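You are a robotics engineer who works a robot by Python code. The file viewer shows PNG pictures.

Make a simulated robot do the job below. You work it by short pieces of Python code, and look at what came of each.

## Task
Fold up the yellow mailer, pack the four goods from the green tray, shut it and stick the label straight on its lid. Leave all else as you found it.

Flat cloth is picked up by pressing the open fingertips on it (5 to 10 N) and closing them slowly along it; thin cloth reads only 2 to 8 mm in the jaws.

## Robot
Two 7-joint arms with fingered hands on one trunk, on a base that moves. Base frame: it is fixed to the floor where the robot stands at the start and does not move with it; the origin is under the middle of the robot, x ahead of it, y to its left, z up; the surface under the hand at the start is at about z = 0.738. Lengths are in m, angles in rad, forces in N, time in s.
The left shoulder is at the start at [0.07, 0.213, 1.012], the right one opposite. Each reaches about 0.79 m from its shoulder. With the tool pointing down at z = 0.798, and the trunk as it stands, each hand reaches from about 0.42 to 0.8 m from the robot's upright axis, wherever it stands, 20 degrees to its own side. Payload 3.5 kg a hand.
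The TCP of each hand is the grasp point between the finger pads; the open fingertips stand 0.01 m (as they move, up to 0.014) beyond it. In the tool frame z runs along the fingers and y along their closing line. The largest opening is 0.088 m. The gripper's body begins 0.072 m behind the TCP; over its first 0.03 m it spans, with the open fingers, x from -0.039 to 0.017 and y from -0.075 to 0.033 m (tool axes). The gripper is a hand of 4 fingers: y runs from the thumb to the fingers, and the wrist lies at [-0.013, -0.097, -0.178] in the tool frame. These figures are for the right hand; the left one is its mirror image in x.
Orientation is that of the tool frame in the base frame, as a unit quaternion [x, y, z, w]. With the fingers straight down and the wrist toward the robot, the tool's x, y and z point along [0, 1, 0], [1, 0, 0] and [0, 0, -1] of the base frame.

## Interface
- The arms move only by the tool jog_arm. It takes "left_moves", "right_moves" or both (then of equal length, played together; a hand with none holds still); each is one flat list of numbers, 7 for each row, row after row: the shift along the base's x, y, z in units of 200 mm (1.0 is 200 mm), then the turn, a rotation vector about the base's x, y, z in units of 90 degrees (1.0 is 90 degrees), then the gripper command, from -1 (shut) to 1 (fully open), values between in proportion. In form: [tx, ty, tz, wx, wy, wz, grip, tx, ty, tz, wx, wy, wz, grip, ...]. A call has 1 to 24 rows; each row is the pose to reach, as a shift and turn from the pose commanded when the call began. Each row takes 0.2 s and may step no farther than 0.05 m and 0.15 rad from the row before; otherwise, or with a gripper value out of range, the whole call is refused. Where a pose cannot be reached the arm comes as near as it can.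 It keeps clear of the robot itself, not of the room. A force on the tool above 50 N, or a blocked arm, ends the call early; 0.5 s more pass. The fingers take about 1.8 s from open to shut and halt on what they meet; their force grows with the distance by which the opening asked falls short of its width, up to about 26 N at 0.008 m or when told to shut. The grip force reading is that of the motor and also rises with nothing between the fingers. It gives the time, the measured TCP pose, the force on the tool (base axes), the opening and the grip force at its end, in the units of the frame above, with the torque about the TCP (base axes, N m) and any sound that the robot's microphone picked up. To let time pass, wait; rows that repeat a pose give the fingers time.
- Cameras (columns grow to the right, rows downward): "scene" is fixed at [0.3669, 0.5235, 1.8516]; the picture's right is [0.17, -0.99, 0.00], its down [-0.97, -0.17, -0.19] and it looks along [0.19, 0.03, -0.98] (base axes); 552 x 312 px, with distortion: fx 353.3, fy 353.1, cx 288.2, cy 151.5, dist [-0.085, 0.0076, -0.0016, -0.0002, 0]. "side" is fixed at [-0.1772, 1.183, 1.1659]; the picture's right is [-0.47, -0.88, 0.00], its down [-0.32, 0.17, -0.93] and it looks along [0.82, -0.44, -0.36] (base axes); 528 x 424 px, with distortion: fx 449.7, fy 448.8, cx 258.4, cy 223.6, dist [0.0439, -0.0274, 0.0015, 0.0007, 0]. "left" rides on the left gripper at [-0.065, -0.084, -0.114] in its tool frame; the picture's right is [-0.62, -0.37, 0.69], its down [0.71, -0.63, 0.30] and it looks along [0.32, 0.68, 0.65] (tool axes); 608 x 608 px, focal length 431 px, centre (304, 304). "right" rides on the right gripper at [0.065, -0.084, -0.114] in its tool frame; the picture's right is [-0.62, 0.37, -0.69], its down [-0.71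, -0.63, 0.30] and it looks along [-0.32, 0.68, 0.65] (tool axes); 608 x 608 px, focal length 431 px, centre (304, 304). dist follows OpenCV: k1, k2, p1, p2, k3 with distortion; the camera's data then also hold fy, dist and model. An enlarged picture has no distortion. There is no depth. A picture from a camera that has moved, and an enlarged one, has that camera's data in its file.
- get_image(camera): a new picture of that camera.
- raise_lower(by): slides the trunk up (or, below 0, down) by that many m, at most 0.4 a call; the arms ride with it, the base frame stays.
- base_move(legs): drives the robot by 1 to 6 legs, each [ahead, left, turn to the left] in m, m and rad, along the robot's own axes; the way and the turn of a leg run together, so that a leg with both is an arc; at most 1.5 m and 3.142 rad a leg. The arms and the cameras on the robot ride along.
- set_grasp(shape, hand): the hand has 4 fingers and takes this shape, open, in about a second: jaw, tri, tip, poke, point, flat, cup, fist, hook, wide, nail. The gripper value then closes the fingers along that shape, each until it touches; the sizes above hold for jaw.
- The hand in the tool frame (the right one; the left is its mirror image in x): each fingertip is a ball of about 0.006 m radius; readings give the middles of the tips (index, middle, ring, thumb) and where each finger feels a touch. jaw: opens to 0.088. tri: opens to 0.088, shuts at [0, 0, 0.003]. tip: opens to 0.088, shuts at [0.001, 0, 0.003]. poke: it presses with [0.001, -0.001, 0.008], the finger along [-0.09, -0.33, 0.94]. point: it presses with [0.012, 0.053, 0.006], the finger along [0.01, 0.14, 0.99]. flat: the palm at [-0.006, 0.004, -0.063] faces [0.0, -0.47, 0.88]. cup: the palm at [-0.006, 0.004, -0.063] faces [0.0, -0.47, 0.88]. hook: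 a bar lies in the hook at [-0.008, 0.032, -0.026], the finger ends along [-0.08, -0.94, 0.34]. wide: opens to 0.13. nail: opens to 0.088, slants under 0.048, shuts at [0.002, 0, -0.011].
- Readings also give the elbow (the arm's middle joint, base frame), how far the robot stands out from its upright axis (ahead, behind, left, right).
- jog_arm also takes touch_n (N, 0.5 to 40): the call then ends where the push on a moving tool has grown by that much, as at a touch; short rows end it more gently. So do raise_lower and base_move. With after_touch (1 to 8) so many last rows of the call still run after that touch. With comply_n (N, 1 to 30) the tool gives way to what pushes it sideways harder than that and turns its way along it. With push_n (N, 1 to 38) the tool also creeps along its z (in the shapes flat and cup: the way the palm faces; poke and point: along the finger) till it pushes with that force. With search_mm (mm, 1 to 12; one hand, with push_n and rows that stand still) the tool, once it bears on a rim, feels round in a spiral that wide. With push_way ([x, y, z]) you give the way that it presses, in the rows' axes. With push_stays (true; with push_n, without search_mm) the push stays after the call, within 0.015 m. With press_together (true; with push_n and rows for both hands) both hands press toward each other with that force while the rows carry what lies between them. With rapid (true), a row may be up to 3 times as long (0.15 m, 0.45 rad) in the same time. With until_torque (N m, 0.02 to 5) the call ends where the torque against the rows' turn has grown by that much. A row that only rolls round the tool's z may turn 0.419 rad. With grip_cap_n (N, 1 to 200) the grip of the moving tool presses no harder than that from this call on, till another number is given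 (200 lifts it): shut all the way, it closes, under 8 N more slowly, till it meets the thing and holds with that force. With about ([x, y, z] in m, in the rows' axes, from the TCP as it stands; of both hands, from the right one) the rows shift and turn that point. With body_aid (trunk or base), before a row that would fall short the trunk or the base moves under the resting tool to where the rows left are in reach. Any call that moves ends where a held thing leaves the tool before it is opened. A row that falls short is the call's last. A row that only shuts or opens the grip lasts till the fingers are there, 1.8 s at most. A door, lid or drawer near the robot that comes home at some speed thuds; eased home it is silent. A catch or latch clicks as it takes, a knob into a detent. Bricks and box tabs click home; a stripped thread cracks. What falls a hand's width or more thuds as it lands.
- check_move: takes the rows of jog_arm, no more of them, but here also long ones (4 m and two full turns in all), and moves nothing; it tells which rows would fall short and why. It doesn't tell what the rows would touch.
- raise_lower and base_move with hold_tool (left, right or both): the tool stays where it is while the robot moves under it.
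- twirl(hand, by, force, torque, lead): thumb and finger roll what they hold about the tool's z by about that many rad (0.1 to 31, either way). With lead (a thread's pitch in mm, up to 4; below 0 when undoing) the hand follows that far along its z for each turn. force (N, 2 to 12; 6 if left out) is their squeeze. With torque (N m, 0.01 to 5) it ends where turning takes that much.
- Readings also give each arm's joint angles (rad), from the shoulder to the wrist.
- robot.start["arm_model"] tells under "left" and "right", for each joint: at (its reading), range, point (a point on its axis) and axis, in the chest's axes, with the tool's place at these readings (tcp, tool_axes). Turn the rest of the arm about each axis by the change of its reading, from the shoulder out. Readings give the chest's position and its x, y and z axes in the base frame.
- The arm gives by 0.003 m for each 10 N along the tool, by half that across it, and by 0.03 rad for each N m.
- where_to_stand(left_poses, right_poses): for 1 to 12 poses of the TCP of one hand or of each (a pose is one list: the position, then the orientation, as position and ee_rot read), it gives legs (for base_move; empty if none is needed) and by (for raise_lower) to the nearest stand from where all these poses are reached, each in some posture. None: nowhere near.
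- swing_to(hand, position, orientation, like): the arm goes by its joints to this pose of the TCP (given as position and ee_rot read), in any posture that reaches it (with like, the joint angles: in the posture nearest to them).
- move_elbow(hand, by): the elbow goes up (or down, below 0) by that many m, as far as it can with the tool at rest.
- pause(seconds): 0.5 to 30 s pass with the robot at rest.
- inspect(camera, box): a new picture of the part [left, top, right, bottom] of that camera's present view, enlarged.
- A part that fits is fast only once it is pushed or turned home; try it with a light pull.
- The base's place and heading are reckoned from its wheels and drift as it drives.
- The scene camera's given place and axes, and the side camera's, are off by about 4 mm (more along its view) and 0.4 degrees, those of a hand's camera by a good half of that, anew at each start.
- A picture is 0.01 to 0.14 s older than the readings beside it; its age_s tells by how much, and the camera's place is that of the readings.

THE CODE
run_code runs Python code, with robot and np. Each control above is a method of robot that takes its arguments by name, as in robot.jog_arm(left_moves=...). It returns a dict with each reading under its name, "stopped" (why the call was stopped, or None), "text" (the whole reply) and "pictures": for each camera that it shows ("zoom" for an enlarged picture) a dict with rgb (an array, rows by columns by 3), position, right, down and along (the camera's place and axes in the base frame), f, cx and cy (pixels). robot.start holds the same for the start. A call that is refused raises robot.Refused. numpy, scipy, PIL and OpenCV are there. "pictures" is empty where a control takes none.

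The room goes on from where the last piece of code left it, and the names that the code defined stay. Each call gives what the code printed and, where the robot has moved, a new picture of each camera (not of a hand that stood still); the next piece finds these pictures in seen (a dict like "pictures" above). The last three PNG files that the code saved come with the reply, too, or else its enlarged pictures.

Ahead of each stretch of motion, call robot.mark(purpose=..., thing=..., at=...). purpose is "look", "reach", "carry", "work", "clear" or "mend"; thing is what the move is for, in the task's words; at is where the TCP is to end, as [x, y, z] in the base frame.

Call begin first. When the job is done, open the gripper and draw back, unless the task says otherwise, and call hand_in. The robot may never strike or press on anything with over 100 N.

Request:
begin()

```text
The code runs in /workdir/runs/start0.
time_s: 0.0
left_position: [0.3912, 0.4026, 0.9049]
left_ee_rot: [0.708, 0.707, -0.001, 0.0]
left_contact_force: [1.0, -0.2, 0.1]
left_torque: [0.01, 0.0, 0.04]
left_gripper_width: 0.0874
left_grasp_force: 0.1
left_shape: jaw
left_fingertips: [[-0.0052, 0.0491, 0.0024], [0.0085, 0.0498, 0.0023], [0.0219, 0.0502, 0.0], [0.0005, -0.05, 0.0019]]
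left_joint angles: [2.801, 0.049, -0.998, 2.224, -0.768, -0.148, -0.588]
left_elbow: [0.1828, 0.2523, 1.2836]
right_position: [0.5601, 0.0433, 0.9627]
right_ee_rot: [0.707, 0.707, 0.0, -0.001]
right_contact_force: [0.5, -0.5, 0.4]
right_torque: [0.01, -0.01, 0.03]
right_gripper_width: 0.0875
right_grasp_force: 0.0
right_shape: jaw
right_fingertips: [[0.0051, 0.0494, 0.0025], [-0.0085, 0.0508, 0.0031], [-0.0229, 0.0508, -0.0002], [-0.0002, -0.0499, 0.0007]]
right_joint angles: [2.545, -0.218, 0.744, 1.396, 0.716, -0.454, 0.11]
right_elbow: [0.2464, -0.1329, 1.236]
trunk travel left (down, up): [-0.575, 0.265]
robot x, y, heading: [-0.0019, -0.002, 0.002]
stands out: [0.624, 0.265, 0.466, 0.275]
chest position: [0.0027, 0.0017, 1.0121]
chest axes: [[1.0, 0.0, -0.0027], [0.0, 1.0, -0.0014], [0.0027, 0.0014, 1.0]]
at 0 s; pictures: scene, right, left, side
```

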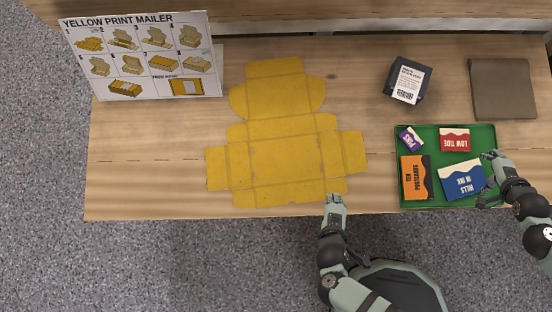

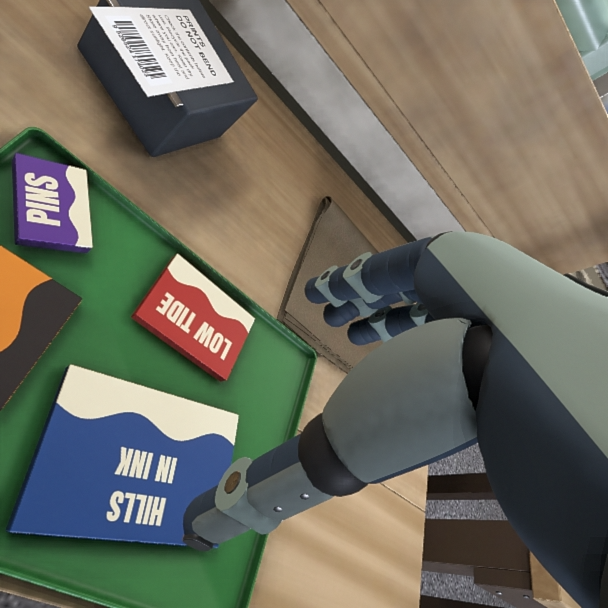

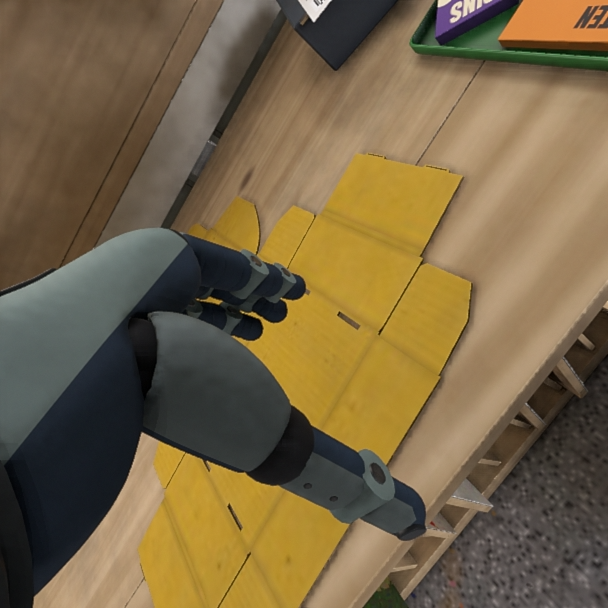

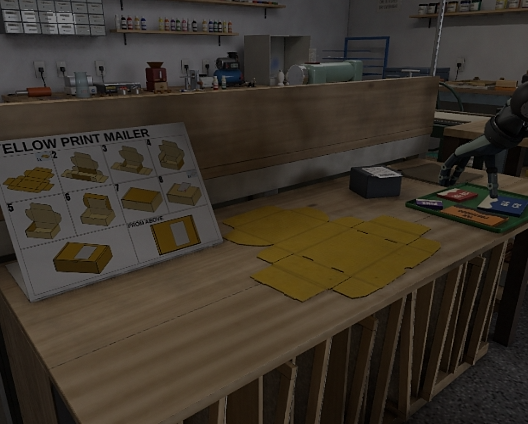

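```python
import os
print(os.getcwd())
print(robot.start.keys())
r1=robot.inspect(camera="scene", box=[55,5,235,107])
r2=robot.inspect(camera="side", box=[0,115,240,305])
r3=robot.inspect(camera="scene", box=[190,45,380,220])
print(r1['text'])
for k,v in r1['pictures'].items(): print(k, {a:(b if a!='rgb' else b.shape) for a,b in v.items()})
```

```text
/workdir/runs/start0
dict_keys(['stopped', 'text', 'time_s', 'left_position', 'left_ee_rot', 'left_contact_force', 'left_torque', 'left_gripper_width', 'left_grasp_force', 'left_shape', 'left_fingertips', 'left_joint angles', 'left_elbow', 'right_position', 'right_ee_rot', 'right_contact_force', 'right_torque', 'right_gripper_width', 'right_grasp_force', 'right_shape', 'right_fingertips', 'right_joint angles', 'right_elbow', 'trunk travel left (down, up)', 'robot x, y, heading', 'stands out', 'chest position', 'chest axes', 'pictures', 'arm_model'])
2.86 times; it has an f, cx and cy of its own
zoom {'position': array([0.3669, 0.5235, 1.8516]), 'right': array([ 0.1722, -0.9851,  0.    ]), 'down': array([-0.9666, -0.1689, -0.1927]), 'along': array([ 0.1898,  0.0332, -0.9813]), 'f': 1012.1, 'cx': 704.7, 'cy': 442.1, 'age_s': 0.103, 'rgb': (315, 552, 3)}
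at 0 s; pictures: 002_zoom.png, 003_zoom.png, 004_zoom.png
```

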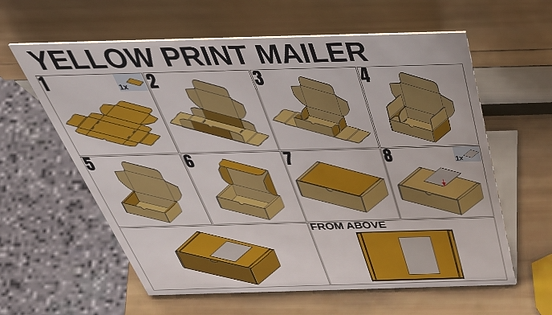

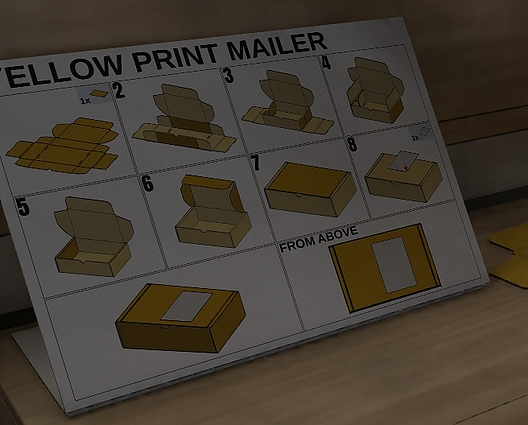

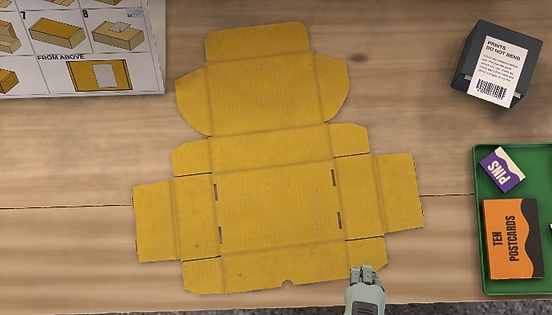

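```python
from PIL import Image
import cv2
def zoom(cam, box):
    return robot.inspect(camera=cam, box=box)['pictures']['zoom']
def save(name, rgb, scale=1.0, gain=1.0):
    a=np.clip(rgb.astype(float)*gain,0,255).astype(np.uint8)
    if scale!=1: a=cv2.resize(a,None,fx=scale,fy=scale,interpolation=cv2.INTER_CUBIC)
    Image.fromarray(a).save(name)
a=zoom("scene",[62,22,142,68]); b=zoom("scene",[130,18,210,64]); c=zoom("scene",[70,48,150,94]); d=zoom("scene",[135,45,220,100])
def cat(ims):
    ims=[cv2.resize(i['rgb'],(700,400),interpolation=cv2.INTER_CUBIC) for i in ims]
    return np.vstack([np.hstack(ims[:2]),np.hstack(ims[2:])])
save('instr_scene.png',cat([a,b,c,d]))
a=zoom("side",[0,145,110,220]); b=zoom("side",[95,135,205,210]); c=zoom("side",[0,190,110,265]); d=zoom("side",[105,175,215,260])
save('instr_side.png',cat([a,b,c,d]),gain=2.5)
```

```text
at 0 s; pictures: instr_scene.png, instr_side.png
```

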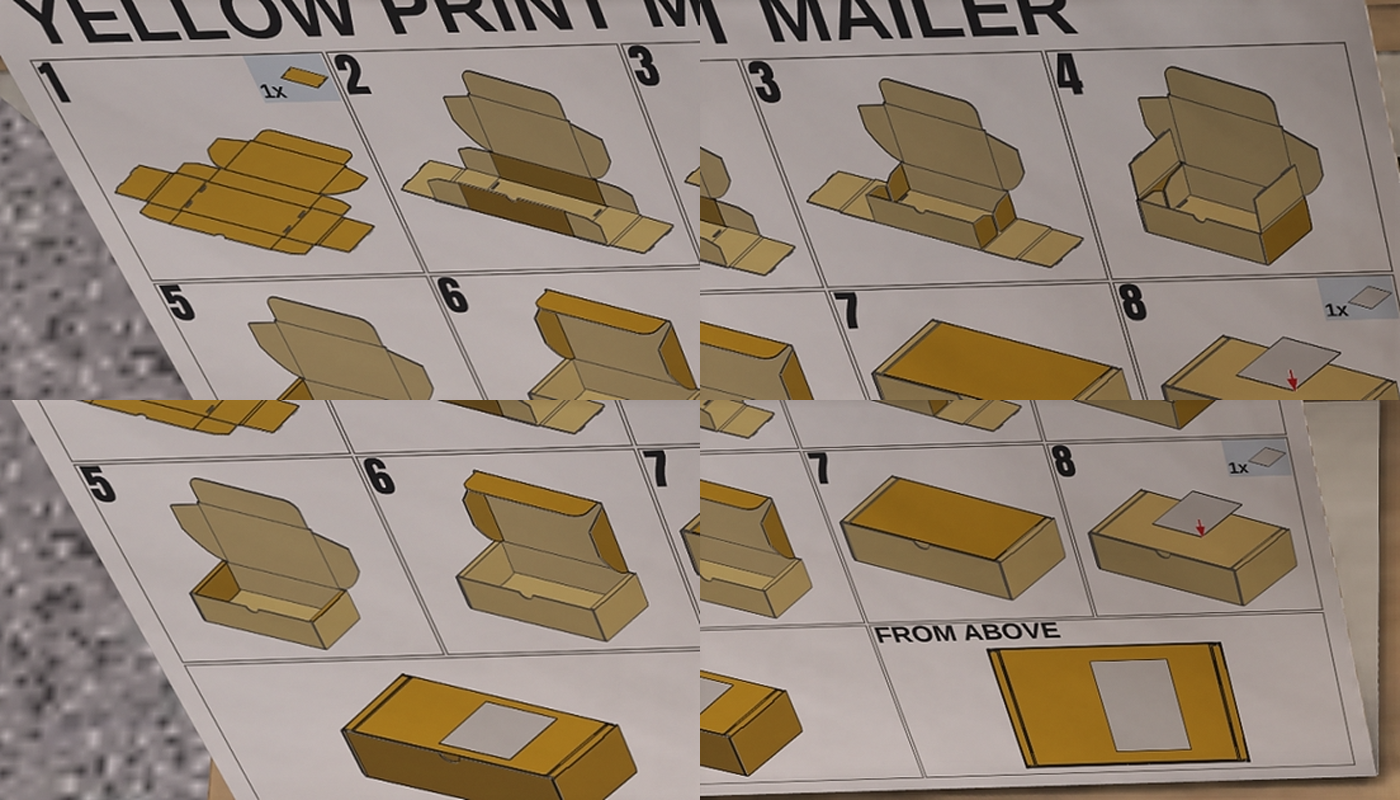

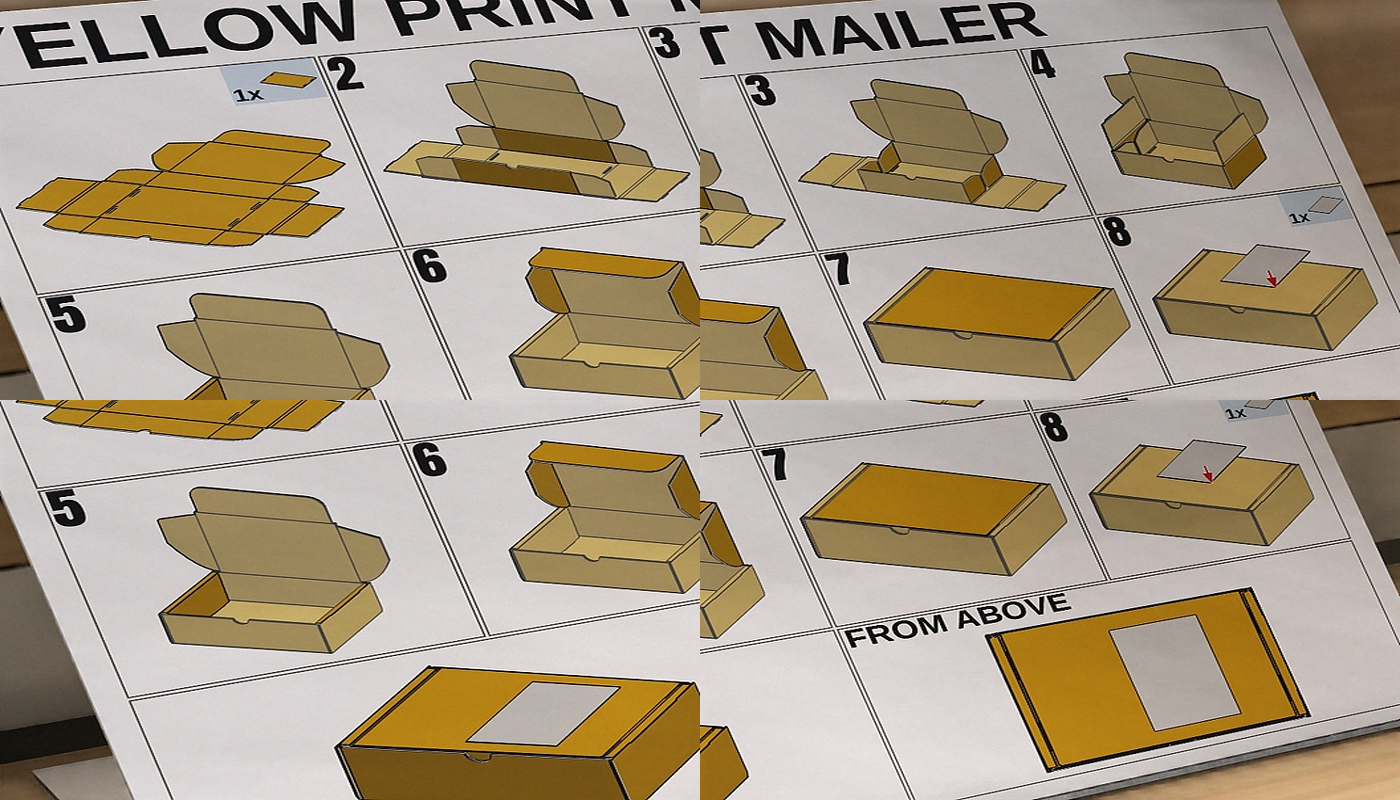

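```python
from scipy.spatial.transform import Rotation as R
def ray(pic,u,v):
    d=np.array(pic['along'])+np.array(pic['right'])*(u-pic['cx'])/pic['f']+np.array(pic['down'])*(v-pic['cy'])/pic.get('fy',pic['f'])
    return np.array(pic['position']),d/np.linalg.norm(d)
def onz(pic,u,v,z):
    p,d=ray(pic,u,v); return p+d*(z-p[2])/d[2]
def proj(pic,P):
    P=np.atleast_2d(P)-np.array(pic['position'])
    zz=P@np.array(pic['along']); x=P@np.array(pic['right'])/zz; y=P@np.array(pic['down'])/zz
    if pic.get('dist') is not None:
        k1,k2,p1,p2,k3=pic['dist']; r2=x*x+y*y; s=1+k1*r2+k2*r2**2+k3*r2**3
        x,y=x*s+2*p1*x*y+p2*(r2+2*x*x), y*s+p1*(r2+2*y*y)+2*p2*x*y
    return np.stack([x*pic['f']+pic['cx'],y*pic.get('fy',pic['f'])+pic['cy']],1)
def ortho(pics,xr,yr,z,res=0.0005,gain=1.0):
    # image: up = +x, right = -y
    xs=np.arange(xr[1],xr[0],-res); ys=np.arange(yr[1],yr[0],-res)
    X,Y=np.meshgrid(xs,ys,indexing='ij'); P=np.stack([X.ravel(),Y.ravel(),np.full(X.size,z)],1)
    out=np.zeros((len(xs),len(ys),3),np.uint8)
    for pic in pics:
        uv=proj(pic,P).reshape(len(xs),len(ys),2).astype(np.float32)
        h,w=pic['rgb'].shape[:2]
        front=((P-np.array(pic['position']))@np.array(pic['along'])>0).reshape(len(xs),len(ys))
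        m=(uv[...,0]>1)&(uv[...,0]<w-2)&(uv[...,1]>1)&(uv[...,1]<h-2)&front
        im=cv2.remap(pic['rgb'],uv[...,0],uv[...,1],cv2.INTER_CUBIC)
        out[m]=im[m]
    return np.clip(out*float(gain),0,255).astype(np.uint8)
def grid(im,xr,yr,res,step=0.05):
    im=im.copy()
    for x in np.arange(np.ceil(xr[0]/step)*step,xr[1],step):
        r=int(round((xr[1]-x)/res)); cv2.line(im,(0,r),(12,r),(255,0,0),1); cv2.putText(im,'%.2f'%x,(14,r+4),0,0.4,(255,0,0),1)
        for y in np.arange(np.ceil(yr[0]/step)*step,yr[1],step):
            c=int(round((yr[1]-y)/res)); cv2.drawMarker(im,(c,r),(255,0,0),cv2.MARKER_CROSS,5,1)
    for y in np.arange(np.ceil(yr[0]/step)*step,yr[1],step):
        c=int(round((yr[1]-y)/res)); cv2.line(im,(c,0),(c,12),(255,0,0),1); cv2.putText(im,'%.2f'%y,(c-14,24),0,0.4,(255,0,0),1)
    return im
tiles=[]
for l in (195,280):
    for t in (45,88,131,170):
        tiles.append(zoom("scene",[l,t,l+92,t+52]))
xr=(0.36,0.94); yr=(0.28,0.88)
im=ortho(tiles,xr,yr,0.740)
save('o.png',grid(im,xr,yr,0.0005))
flat_tiles=tiles
print(robot.start['arm_model'])
print({k:(v if k!='rgb' else v.shape) for k,v in robot.start['pictures']['scene'].items()})
print({k:(v if k!='rgb' else v.shape) for k,v in robot.start['pictures']['left'].items()})
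```

```text
{'left': {'at': [2.80073, 0.04904, -0.99833, 2.22355, -0.76812, -0.14835, -0.5887], 'range': [[-1.15192, 2.96706], [-0.40143, 2.56563], [-2.56563, 2.56563], [0.03491, 2.51327], [-1.46608, 1.46608], [-2.00713, 2.00713], [-3.00197, 3.00197]], 'point': [[0.0673, 0.1439, 0.0005], [0.0673, 0.2114, 0.0006], [0.0967, 0.2157, 0.0841], [0.1795, 0.2498, 0.2724], [0.2388, 0.4071, 0.1251], [0.2891, 0.4131, 0.0736], [0.3224, 0.4132, 0.0298]], 'axis': [[0.0, -1.0, -0.0014], [-0.9434, -0.0005, 0.3317], [-0.3313, -0.0477, -0.9423], [-0.8018, 0.5407, 0.2545], [0.5653, 0.548, 0.6165], [0.442, -0.8323, 0.3345], [-0.6053, -0.0015, 0.796]], 'slides': [False, False, False, False, False, False, False], 'tcp': [0.3868, 0.4009, -0.1038], 'tool_axes': [[0.0, 1.0, 0.0018], [1.0, 0.0, 0.0043], [0.0043, 0.0018, -1.0]]}, 'right': {'at': [2.54521, -0.21729, 0.74438, 1.39626, 0.71558, -0.45361, 0.10961], 'range': [[-1.15192, 2.96706], [-0.40143, 2.56563], [-2.56563, 2.56563], [0.03491, 2.51327], [-1.46608, 1.46608], [-2.00713, 2.00713], [-3.00197, 3.00197]], 'point': [[0.0673, -0.1469, 0.0001], [0.0673, -0.2143, 0.0], [0.1157, -0.1954, 0.0717], [0.2438, -0.1319, 0.2236], [0.3929, 0.0237, 0.1645], [0.4573, 0.0272, 0.1318], [0.4906, 0.0274, 0.088]], 'axis': [[0.0, -1.0, -0.0014], [0.8289, 0.0008, -0.5594], [0.5462, 0.2145, 0.8097], [-0.6503, 0.7179, 0.2485], [-0.4463, -0.0962, -0.8897], [0.0875, -0.9941, 0.0636], [0.6049, 0.0023, -0.7963]], 'slides': [False, False, False, False, False, False, False], 'tcp': [0.5549, 0.0403, -0.0456], 'tool_axes': [[-0.0004, 1.0, 0.0026], [1.0, 0.0003, 0.0039], [0.0039, 0.0026, -1.0]]}}
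{'position': array([0.3669, 0.5235, 1.8516]), 'right': array([ 0.1722, -0.9851,  0.    ]), 'down': array([-0.9666, -0.1689, -0.1927]), 'along': array([ 0.1898,  0.0332, -0.9813]), 'f': 353.3, 'cx': 288.2, 'cy': 151.5, 'fy': 353.1, 'dist': array([-0.085 ,  0.0076, -0.0016, -0.0002,  0.    ]), 'model': 'radial', 'age_s': 0.103, 'rgb': (312, 552, 3)}
{'position': array([0.3077, 0.338 , 1.0183]), 'right': array([-0.3691, -0.6216, -0.6909]), 'down': array([-0.6292,  0.7143, -0.3065]), 'along': array([ 0.684 ,  0.3215, -0.6548]), 'f': 430.9, 'cx': 304.0, 'cy': 304.0, 'age_s': 0.029, 'rgb': (608, 608, 3)}
at 0 s; pictures: o.png
```

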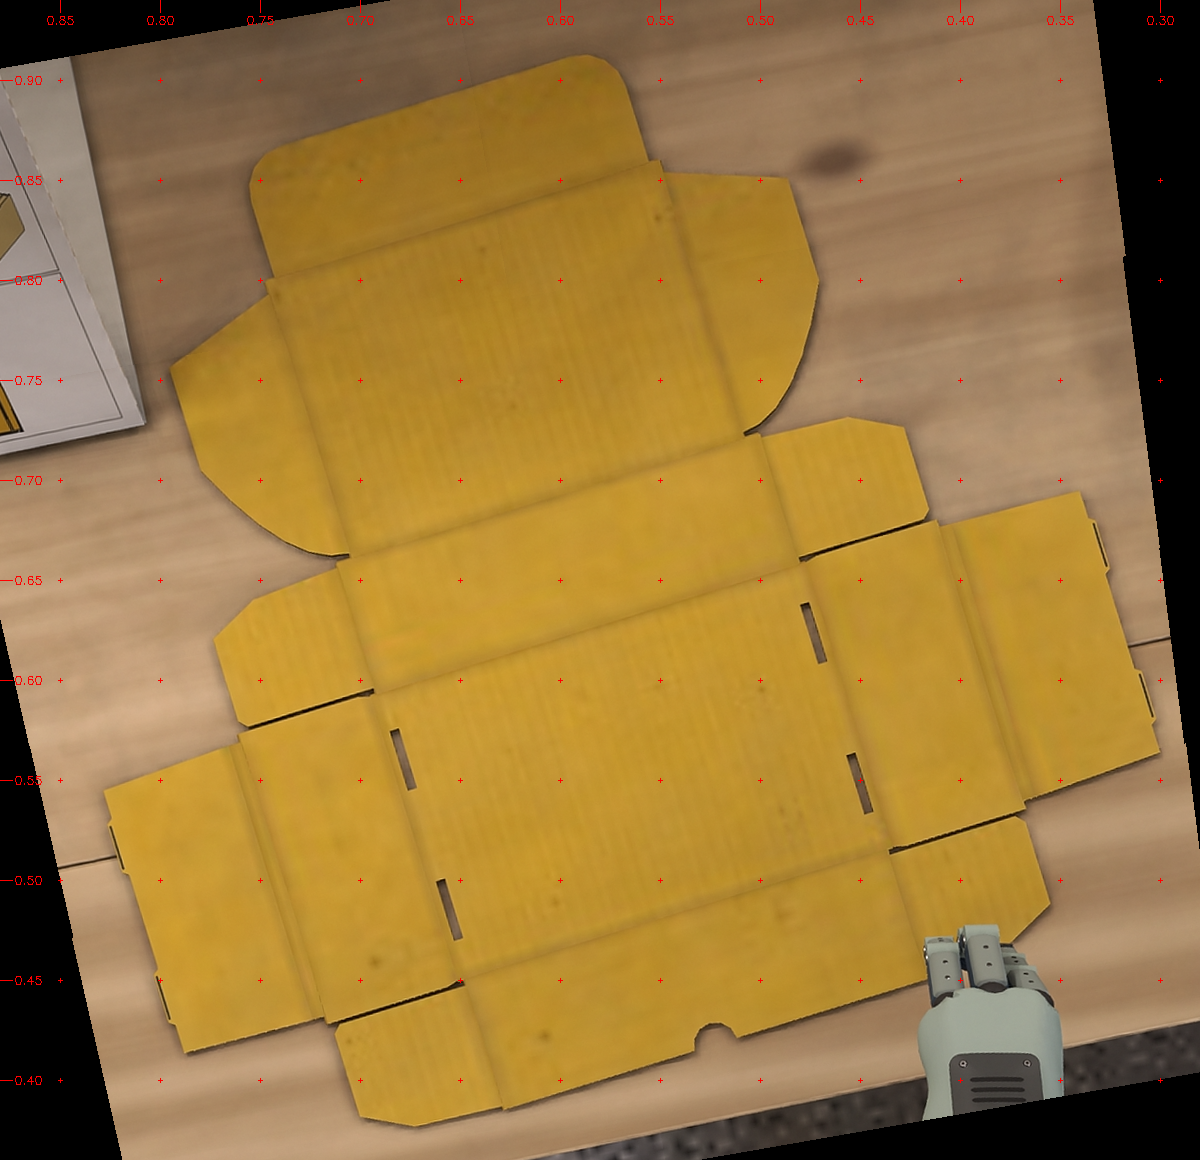

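```python
sc=robot.get_image(camera="scene")['pictures']['scene']
xr=(0.1,1.2); yr=(-0.4,1.4)
im=ortho([sc],xr,yr,0.738,res=0.0015)
save('o.png',grid(im,xr,yr,0.0015,0.1))
t2=[zoom("scene",[l,t,l+92,t+52]) for l in (375,455) for t in (45,88,131,170)]
xr=(0.40,1.0); yr=(-0.25,0.35)
im=ortho(t2,xr,yr,0.745,res=0.0006)
save('o2.png',grid(im,xr,yr,0.0006))
start_goods_tiles=t2
a=zoom("side",[340,150,428,221]); b=zoom("side",[400,170,528,250]); c=zoom("side",[210,190,340,270]); d=zoom("side",[310,200,450,305])
save('s.png',cat([a,b,c,d]),gain=2.5)
```

```text
at 0 s; pictures: o.png, o2.png, s.png
```

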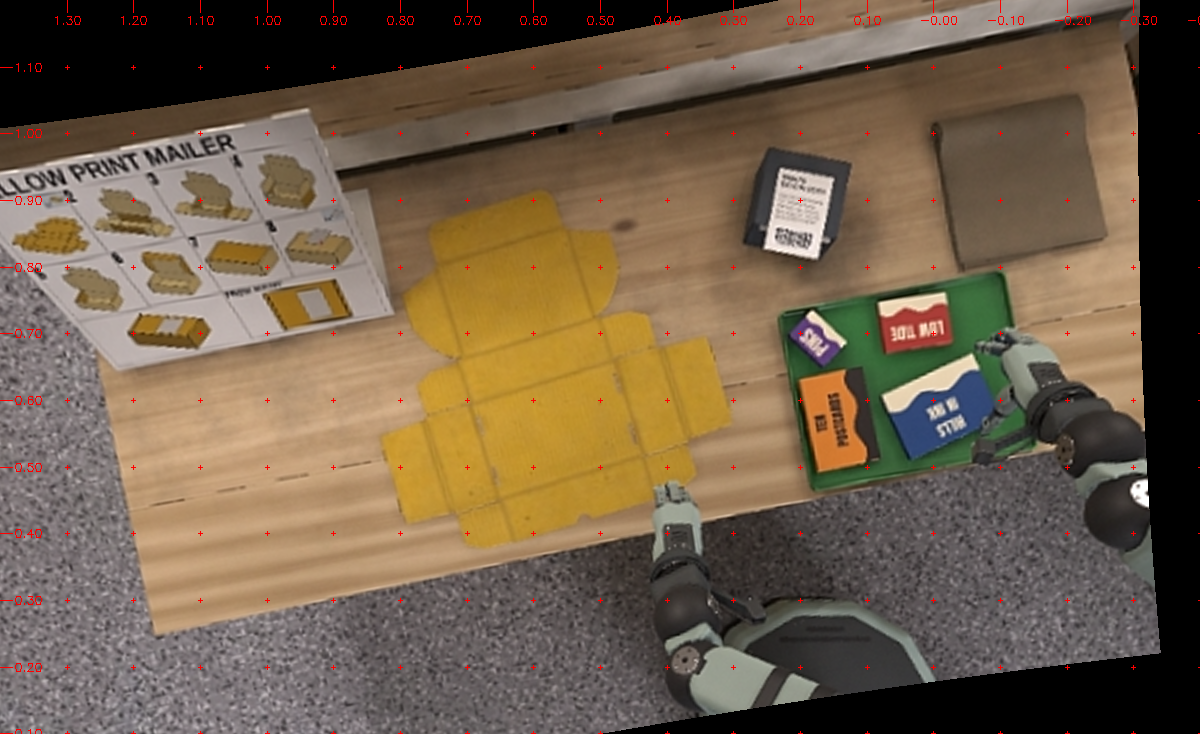

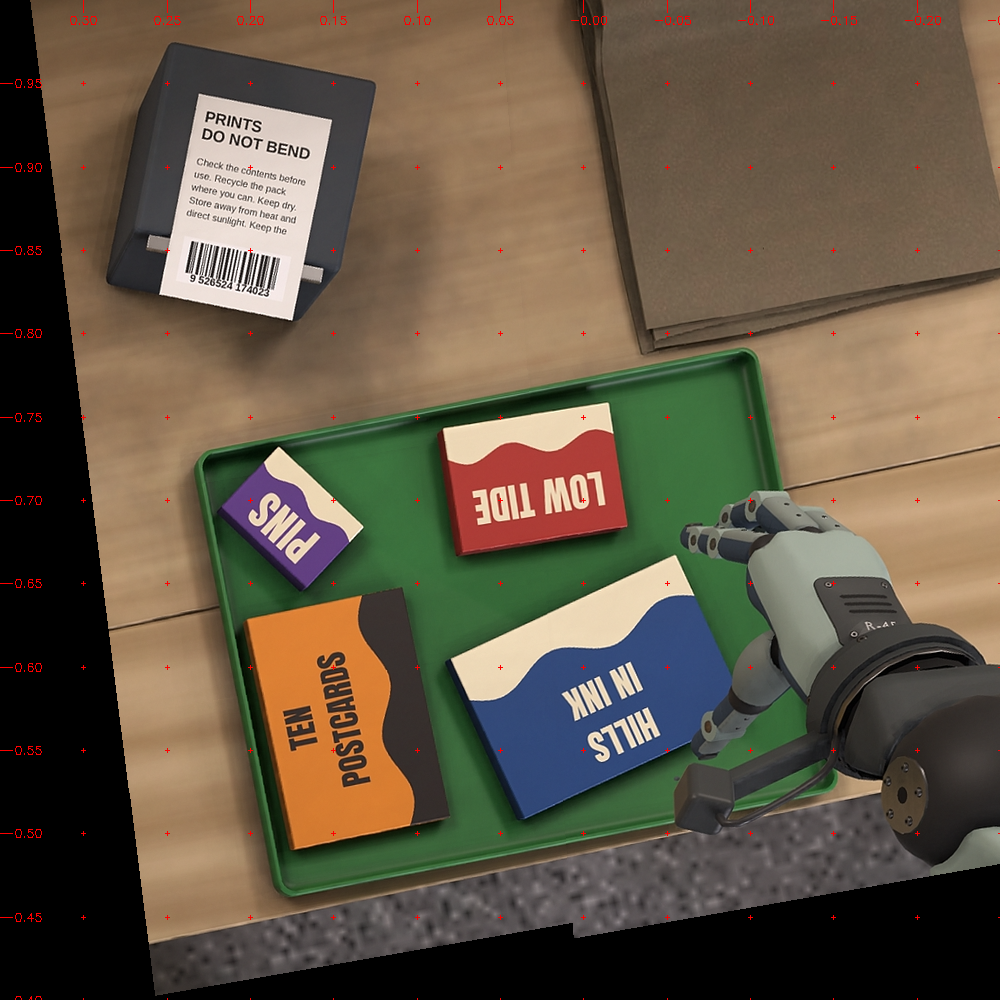

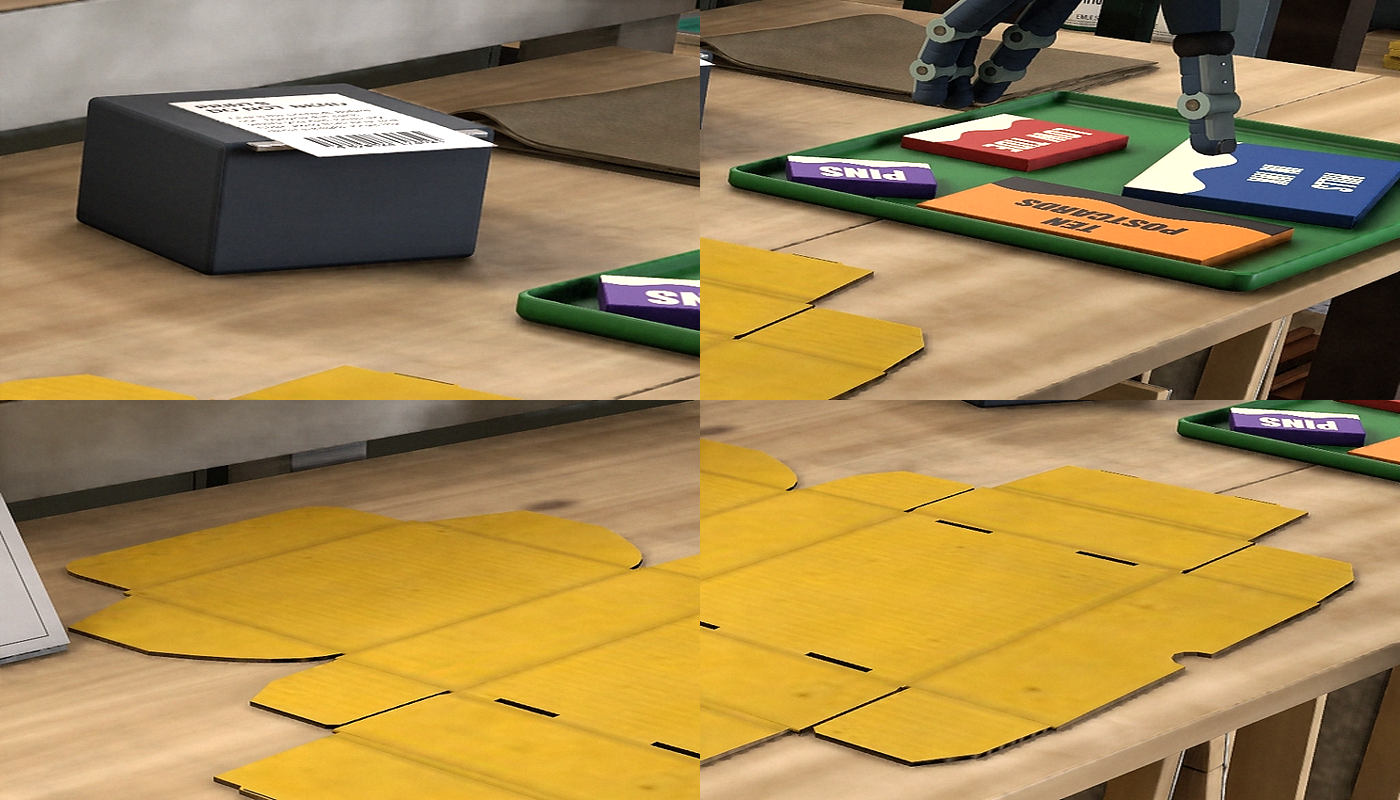

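```python
def Rz(a): return R.from_euler('z',a).as_matrix()
def ortho_f(pics,O,ang,ur,vr,z,res=0.0005,gain=1.0):
    us=np.arange(ur[1],ur[0],-res); vs=np.arange(vr[1],vr[0],-res)
    U,V=np.meshgrid(us,vs,indexing='ij'); P=np.stack([U.ravel(),V.ravel(),np.zeros(U.size)],1)@Rz(ang).T+np.array([O[0],O[1],z])
    out=np.zeros((len(us),len(vs),3),np.uint8)
    for pic in pics:
        uv=proj(pic,P).reshape(len(us),len(vs),2).astype(np.float32)
        h,w=pic['rgb'].shape[:2]
        front=((P-np.array(pic['position']))@np.array(pic['along'])>0).reshape(len(us),len(vs))
        m=(uv[...,0]>1)&(uv[...,0]<w-2)&(uv[...,1]>1)&(uv[...,1]<h-2)&front
        im=cv2.remap(pic['rgb'],uv[...,0],uv[...,1],cv2.INTER_CUBIC)
        out[m]=im[m]
    return np.clip(out*float(gain),0,255).astype(np.uint8)
O0=np.array([0.5539,0.5631]); A0=np.radians(17.0)
ur=(-0.17,0.37); vr=(-0.29,0.29)
save('a.png',grid(ortho_f(flat_tiles,O0,A0,ur,vr,0.741),ur,vr,0.0005))
lt=[zoom("left",[l,t,l+220,t+220]) for l in (100,290) for t in (120,260,388)]
save('b.png',grid(ortho_f(lt,O0,A0,ur,vr,0.741),ur,vr,0.0005))
st=[zoom("side",[l,t,l+100,t+80]) for l in (210,280,350) for t in (190,240)]
save('c.png',grid(ortho_f(st,O0,A0,ur,vr,0.741,gain=2.2),ur,vr,0.0005))
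```

```text
at 0 s; pictures: a.png, b.png, c.png
```

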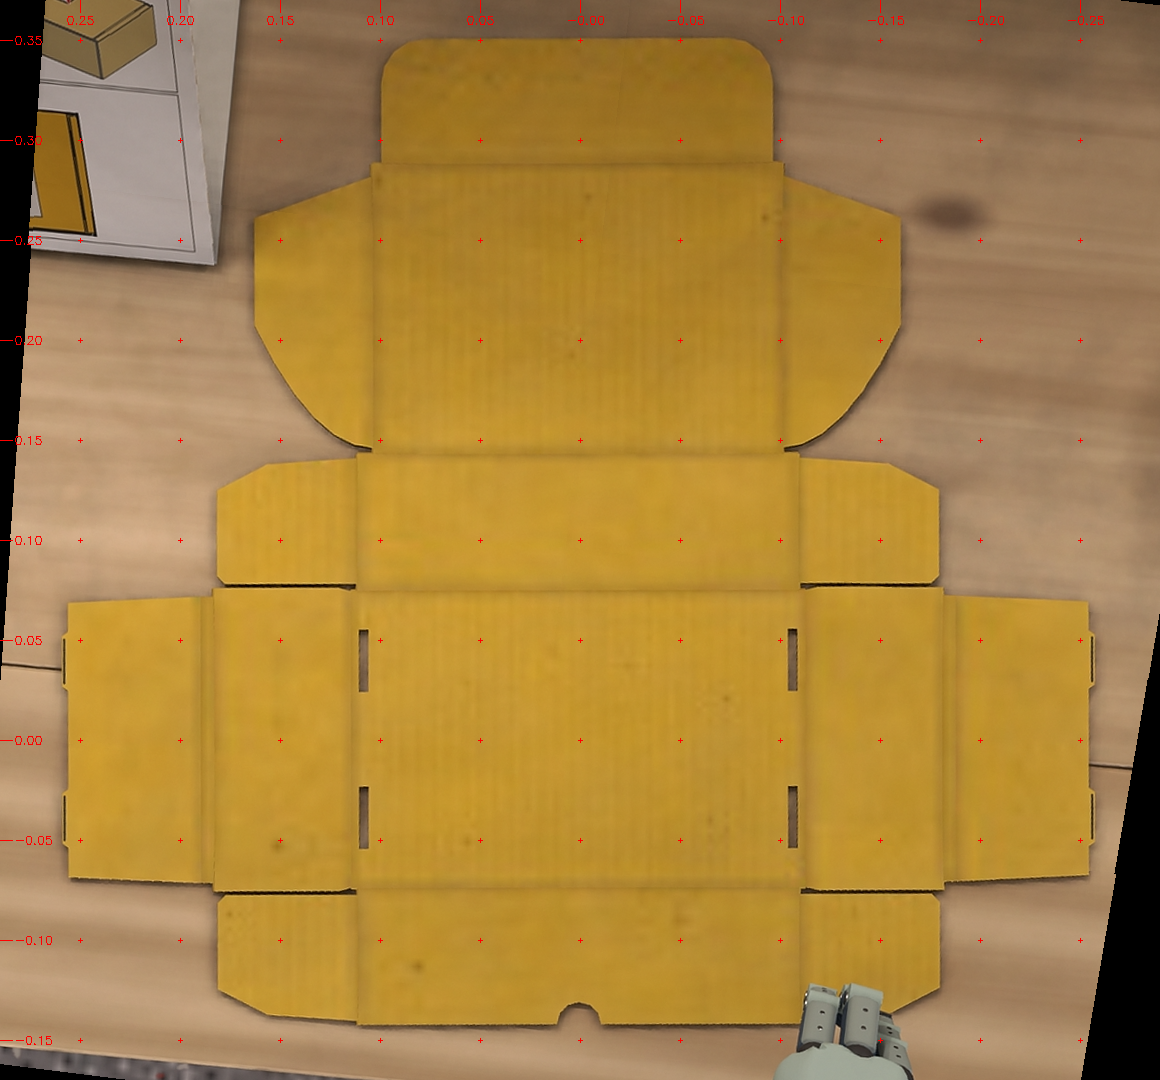

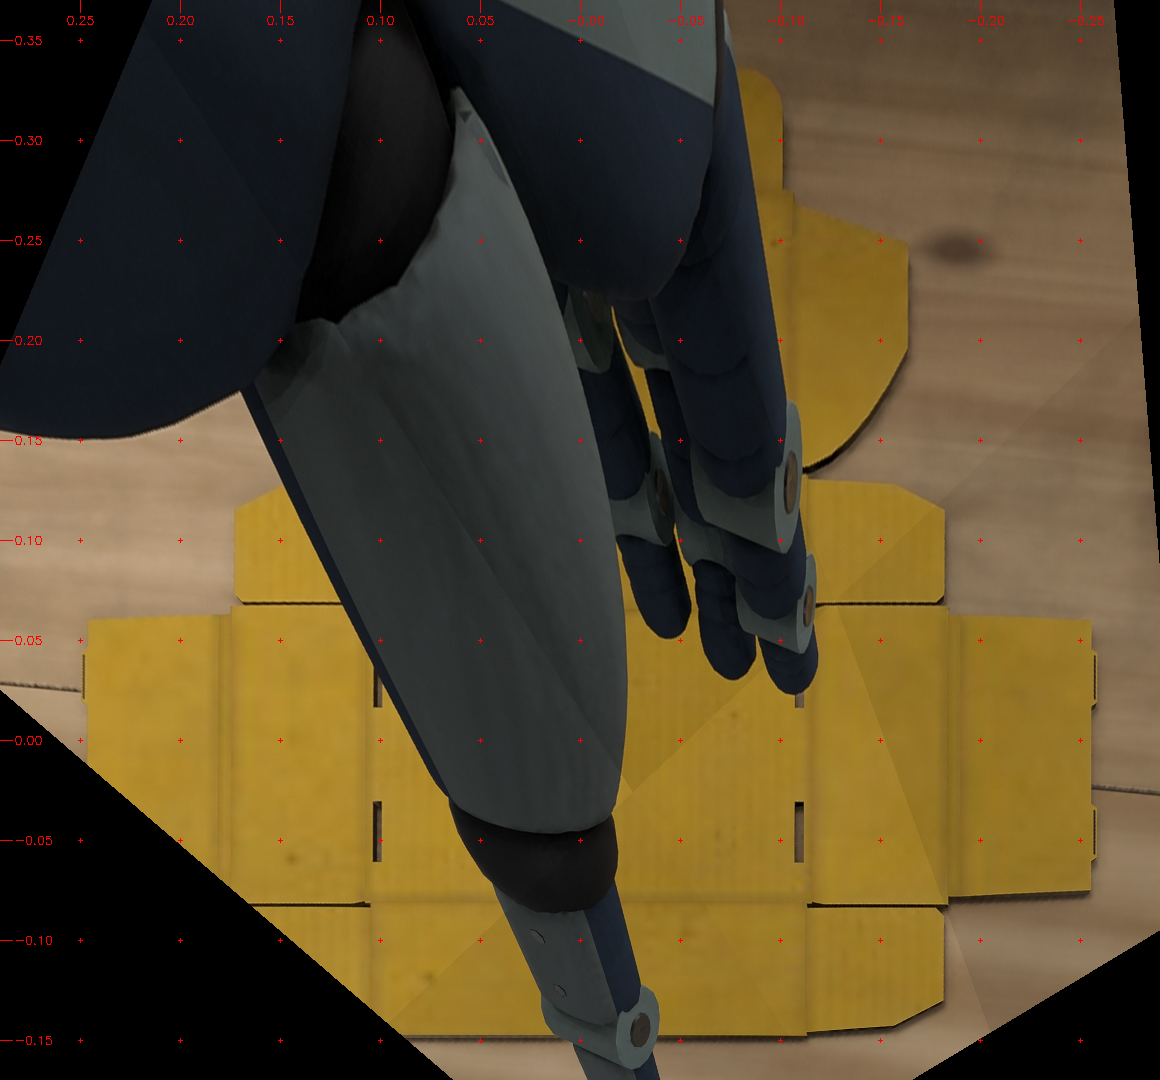

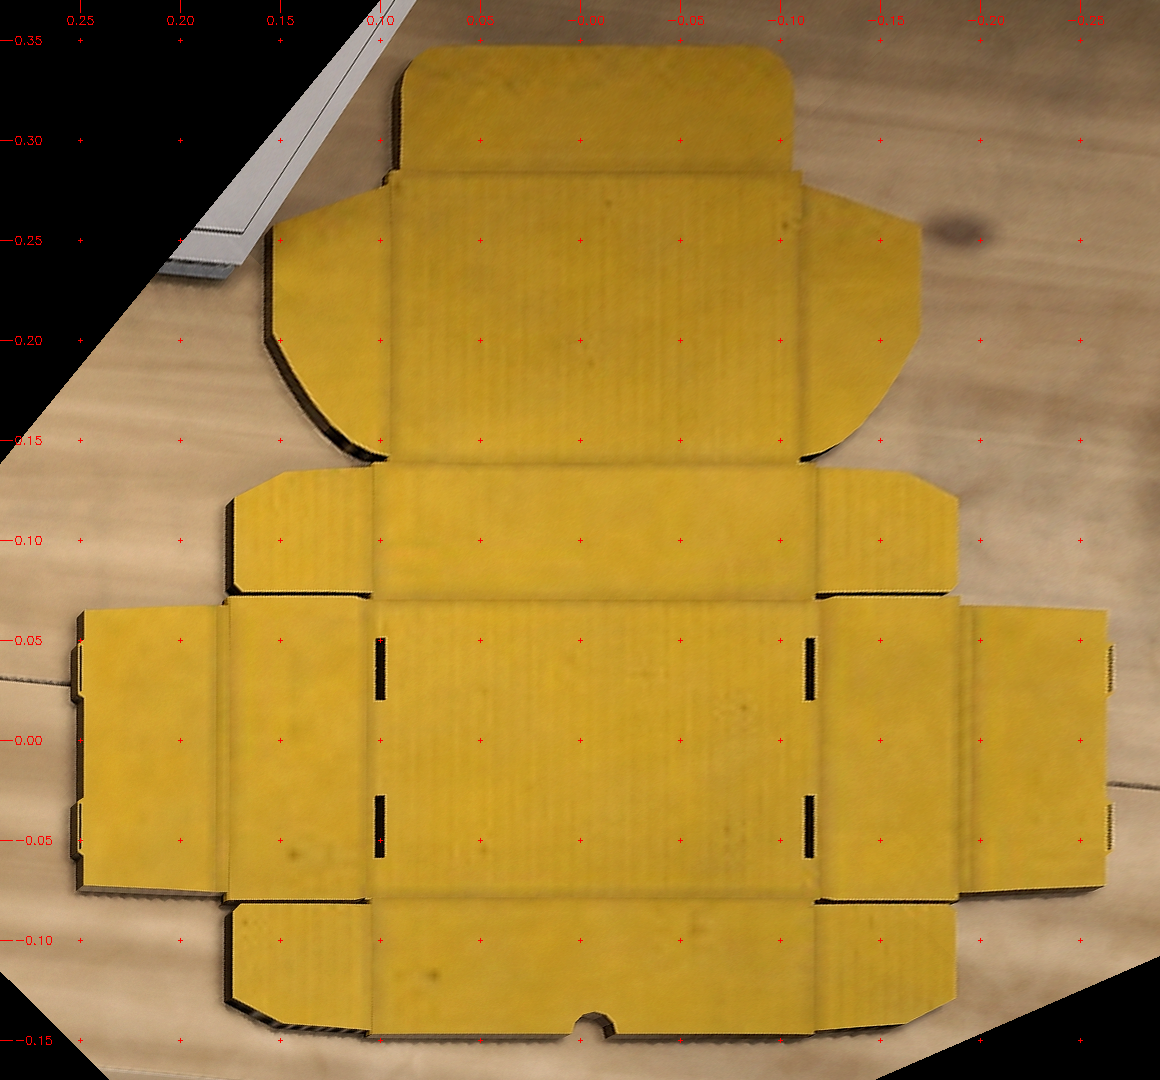

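```python
a=zoom("side",[430,85,528,205]); b=zoom("scene",[470,140,552,230]); c=zoom("scene",[300,185,400,312]); d=zoom("right",[170,200,470,560])
def cat2(ims,h=600,gains=None):
    out=[]
    for k,i in enumerate(ims):
        im=i['rgb'] if isinstance(i,dict) else i
        g=1 if gains is None else gains[k]
        out.append(cv2.resize(np.clip(im*float(g),0,255).astype(np.uint8),(int(im.shape[1]*h/im.shape[0]),h),interpolation=cv2.INTER_CUBIC))
    return np.hstack(out)
save('a.png',cat2([a,b],700,[3,1.5])); save('b.png',cat2([c,d],700,[1.3,1.5]))
a=zoom("left",[340,130,480,270]); b=zoom("left",[330,270,490,430])
save('c.png',cat2([a,b],700))
```

```text
at 0 s; pictures: b.png, c.png
```

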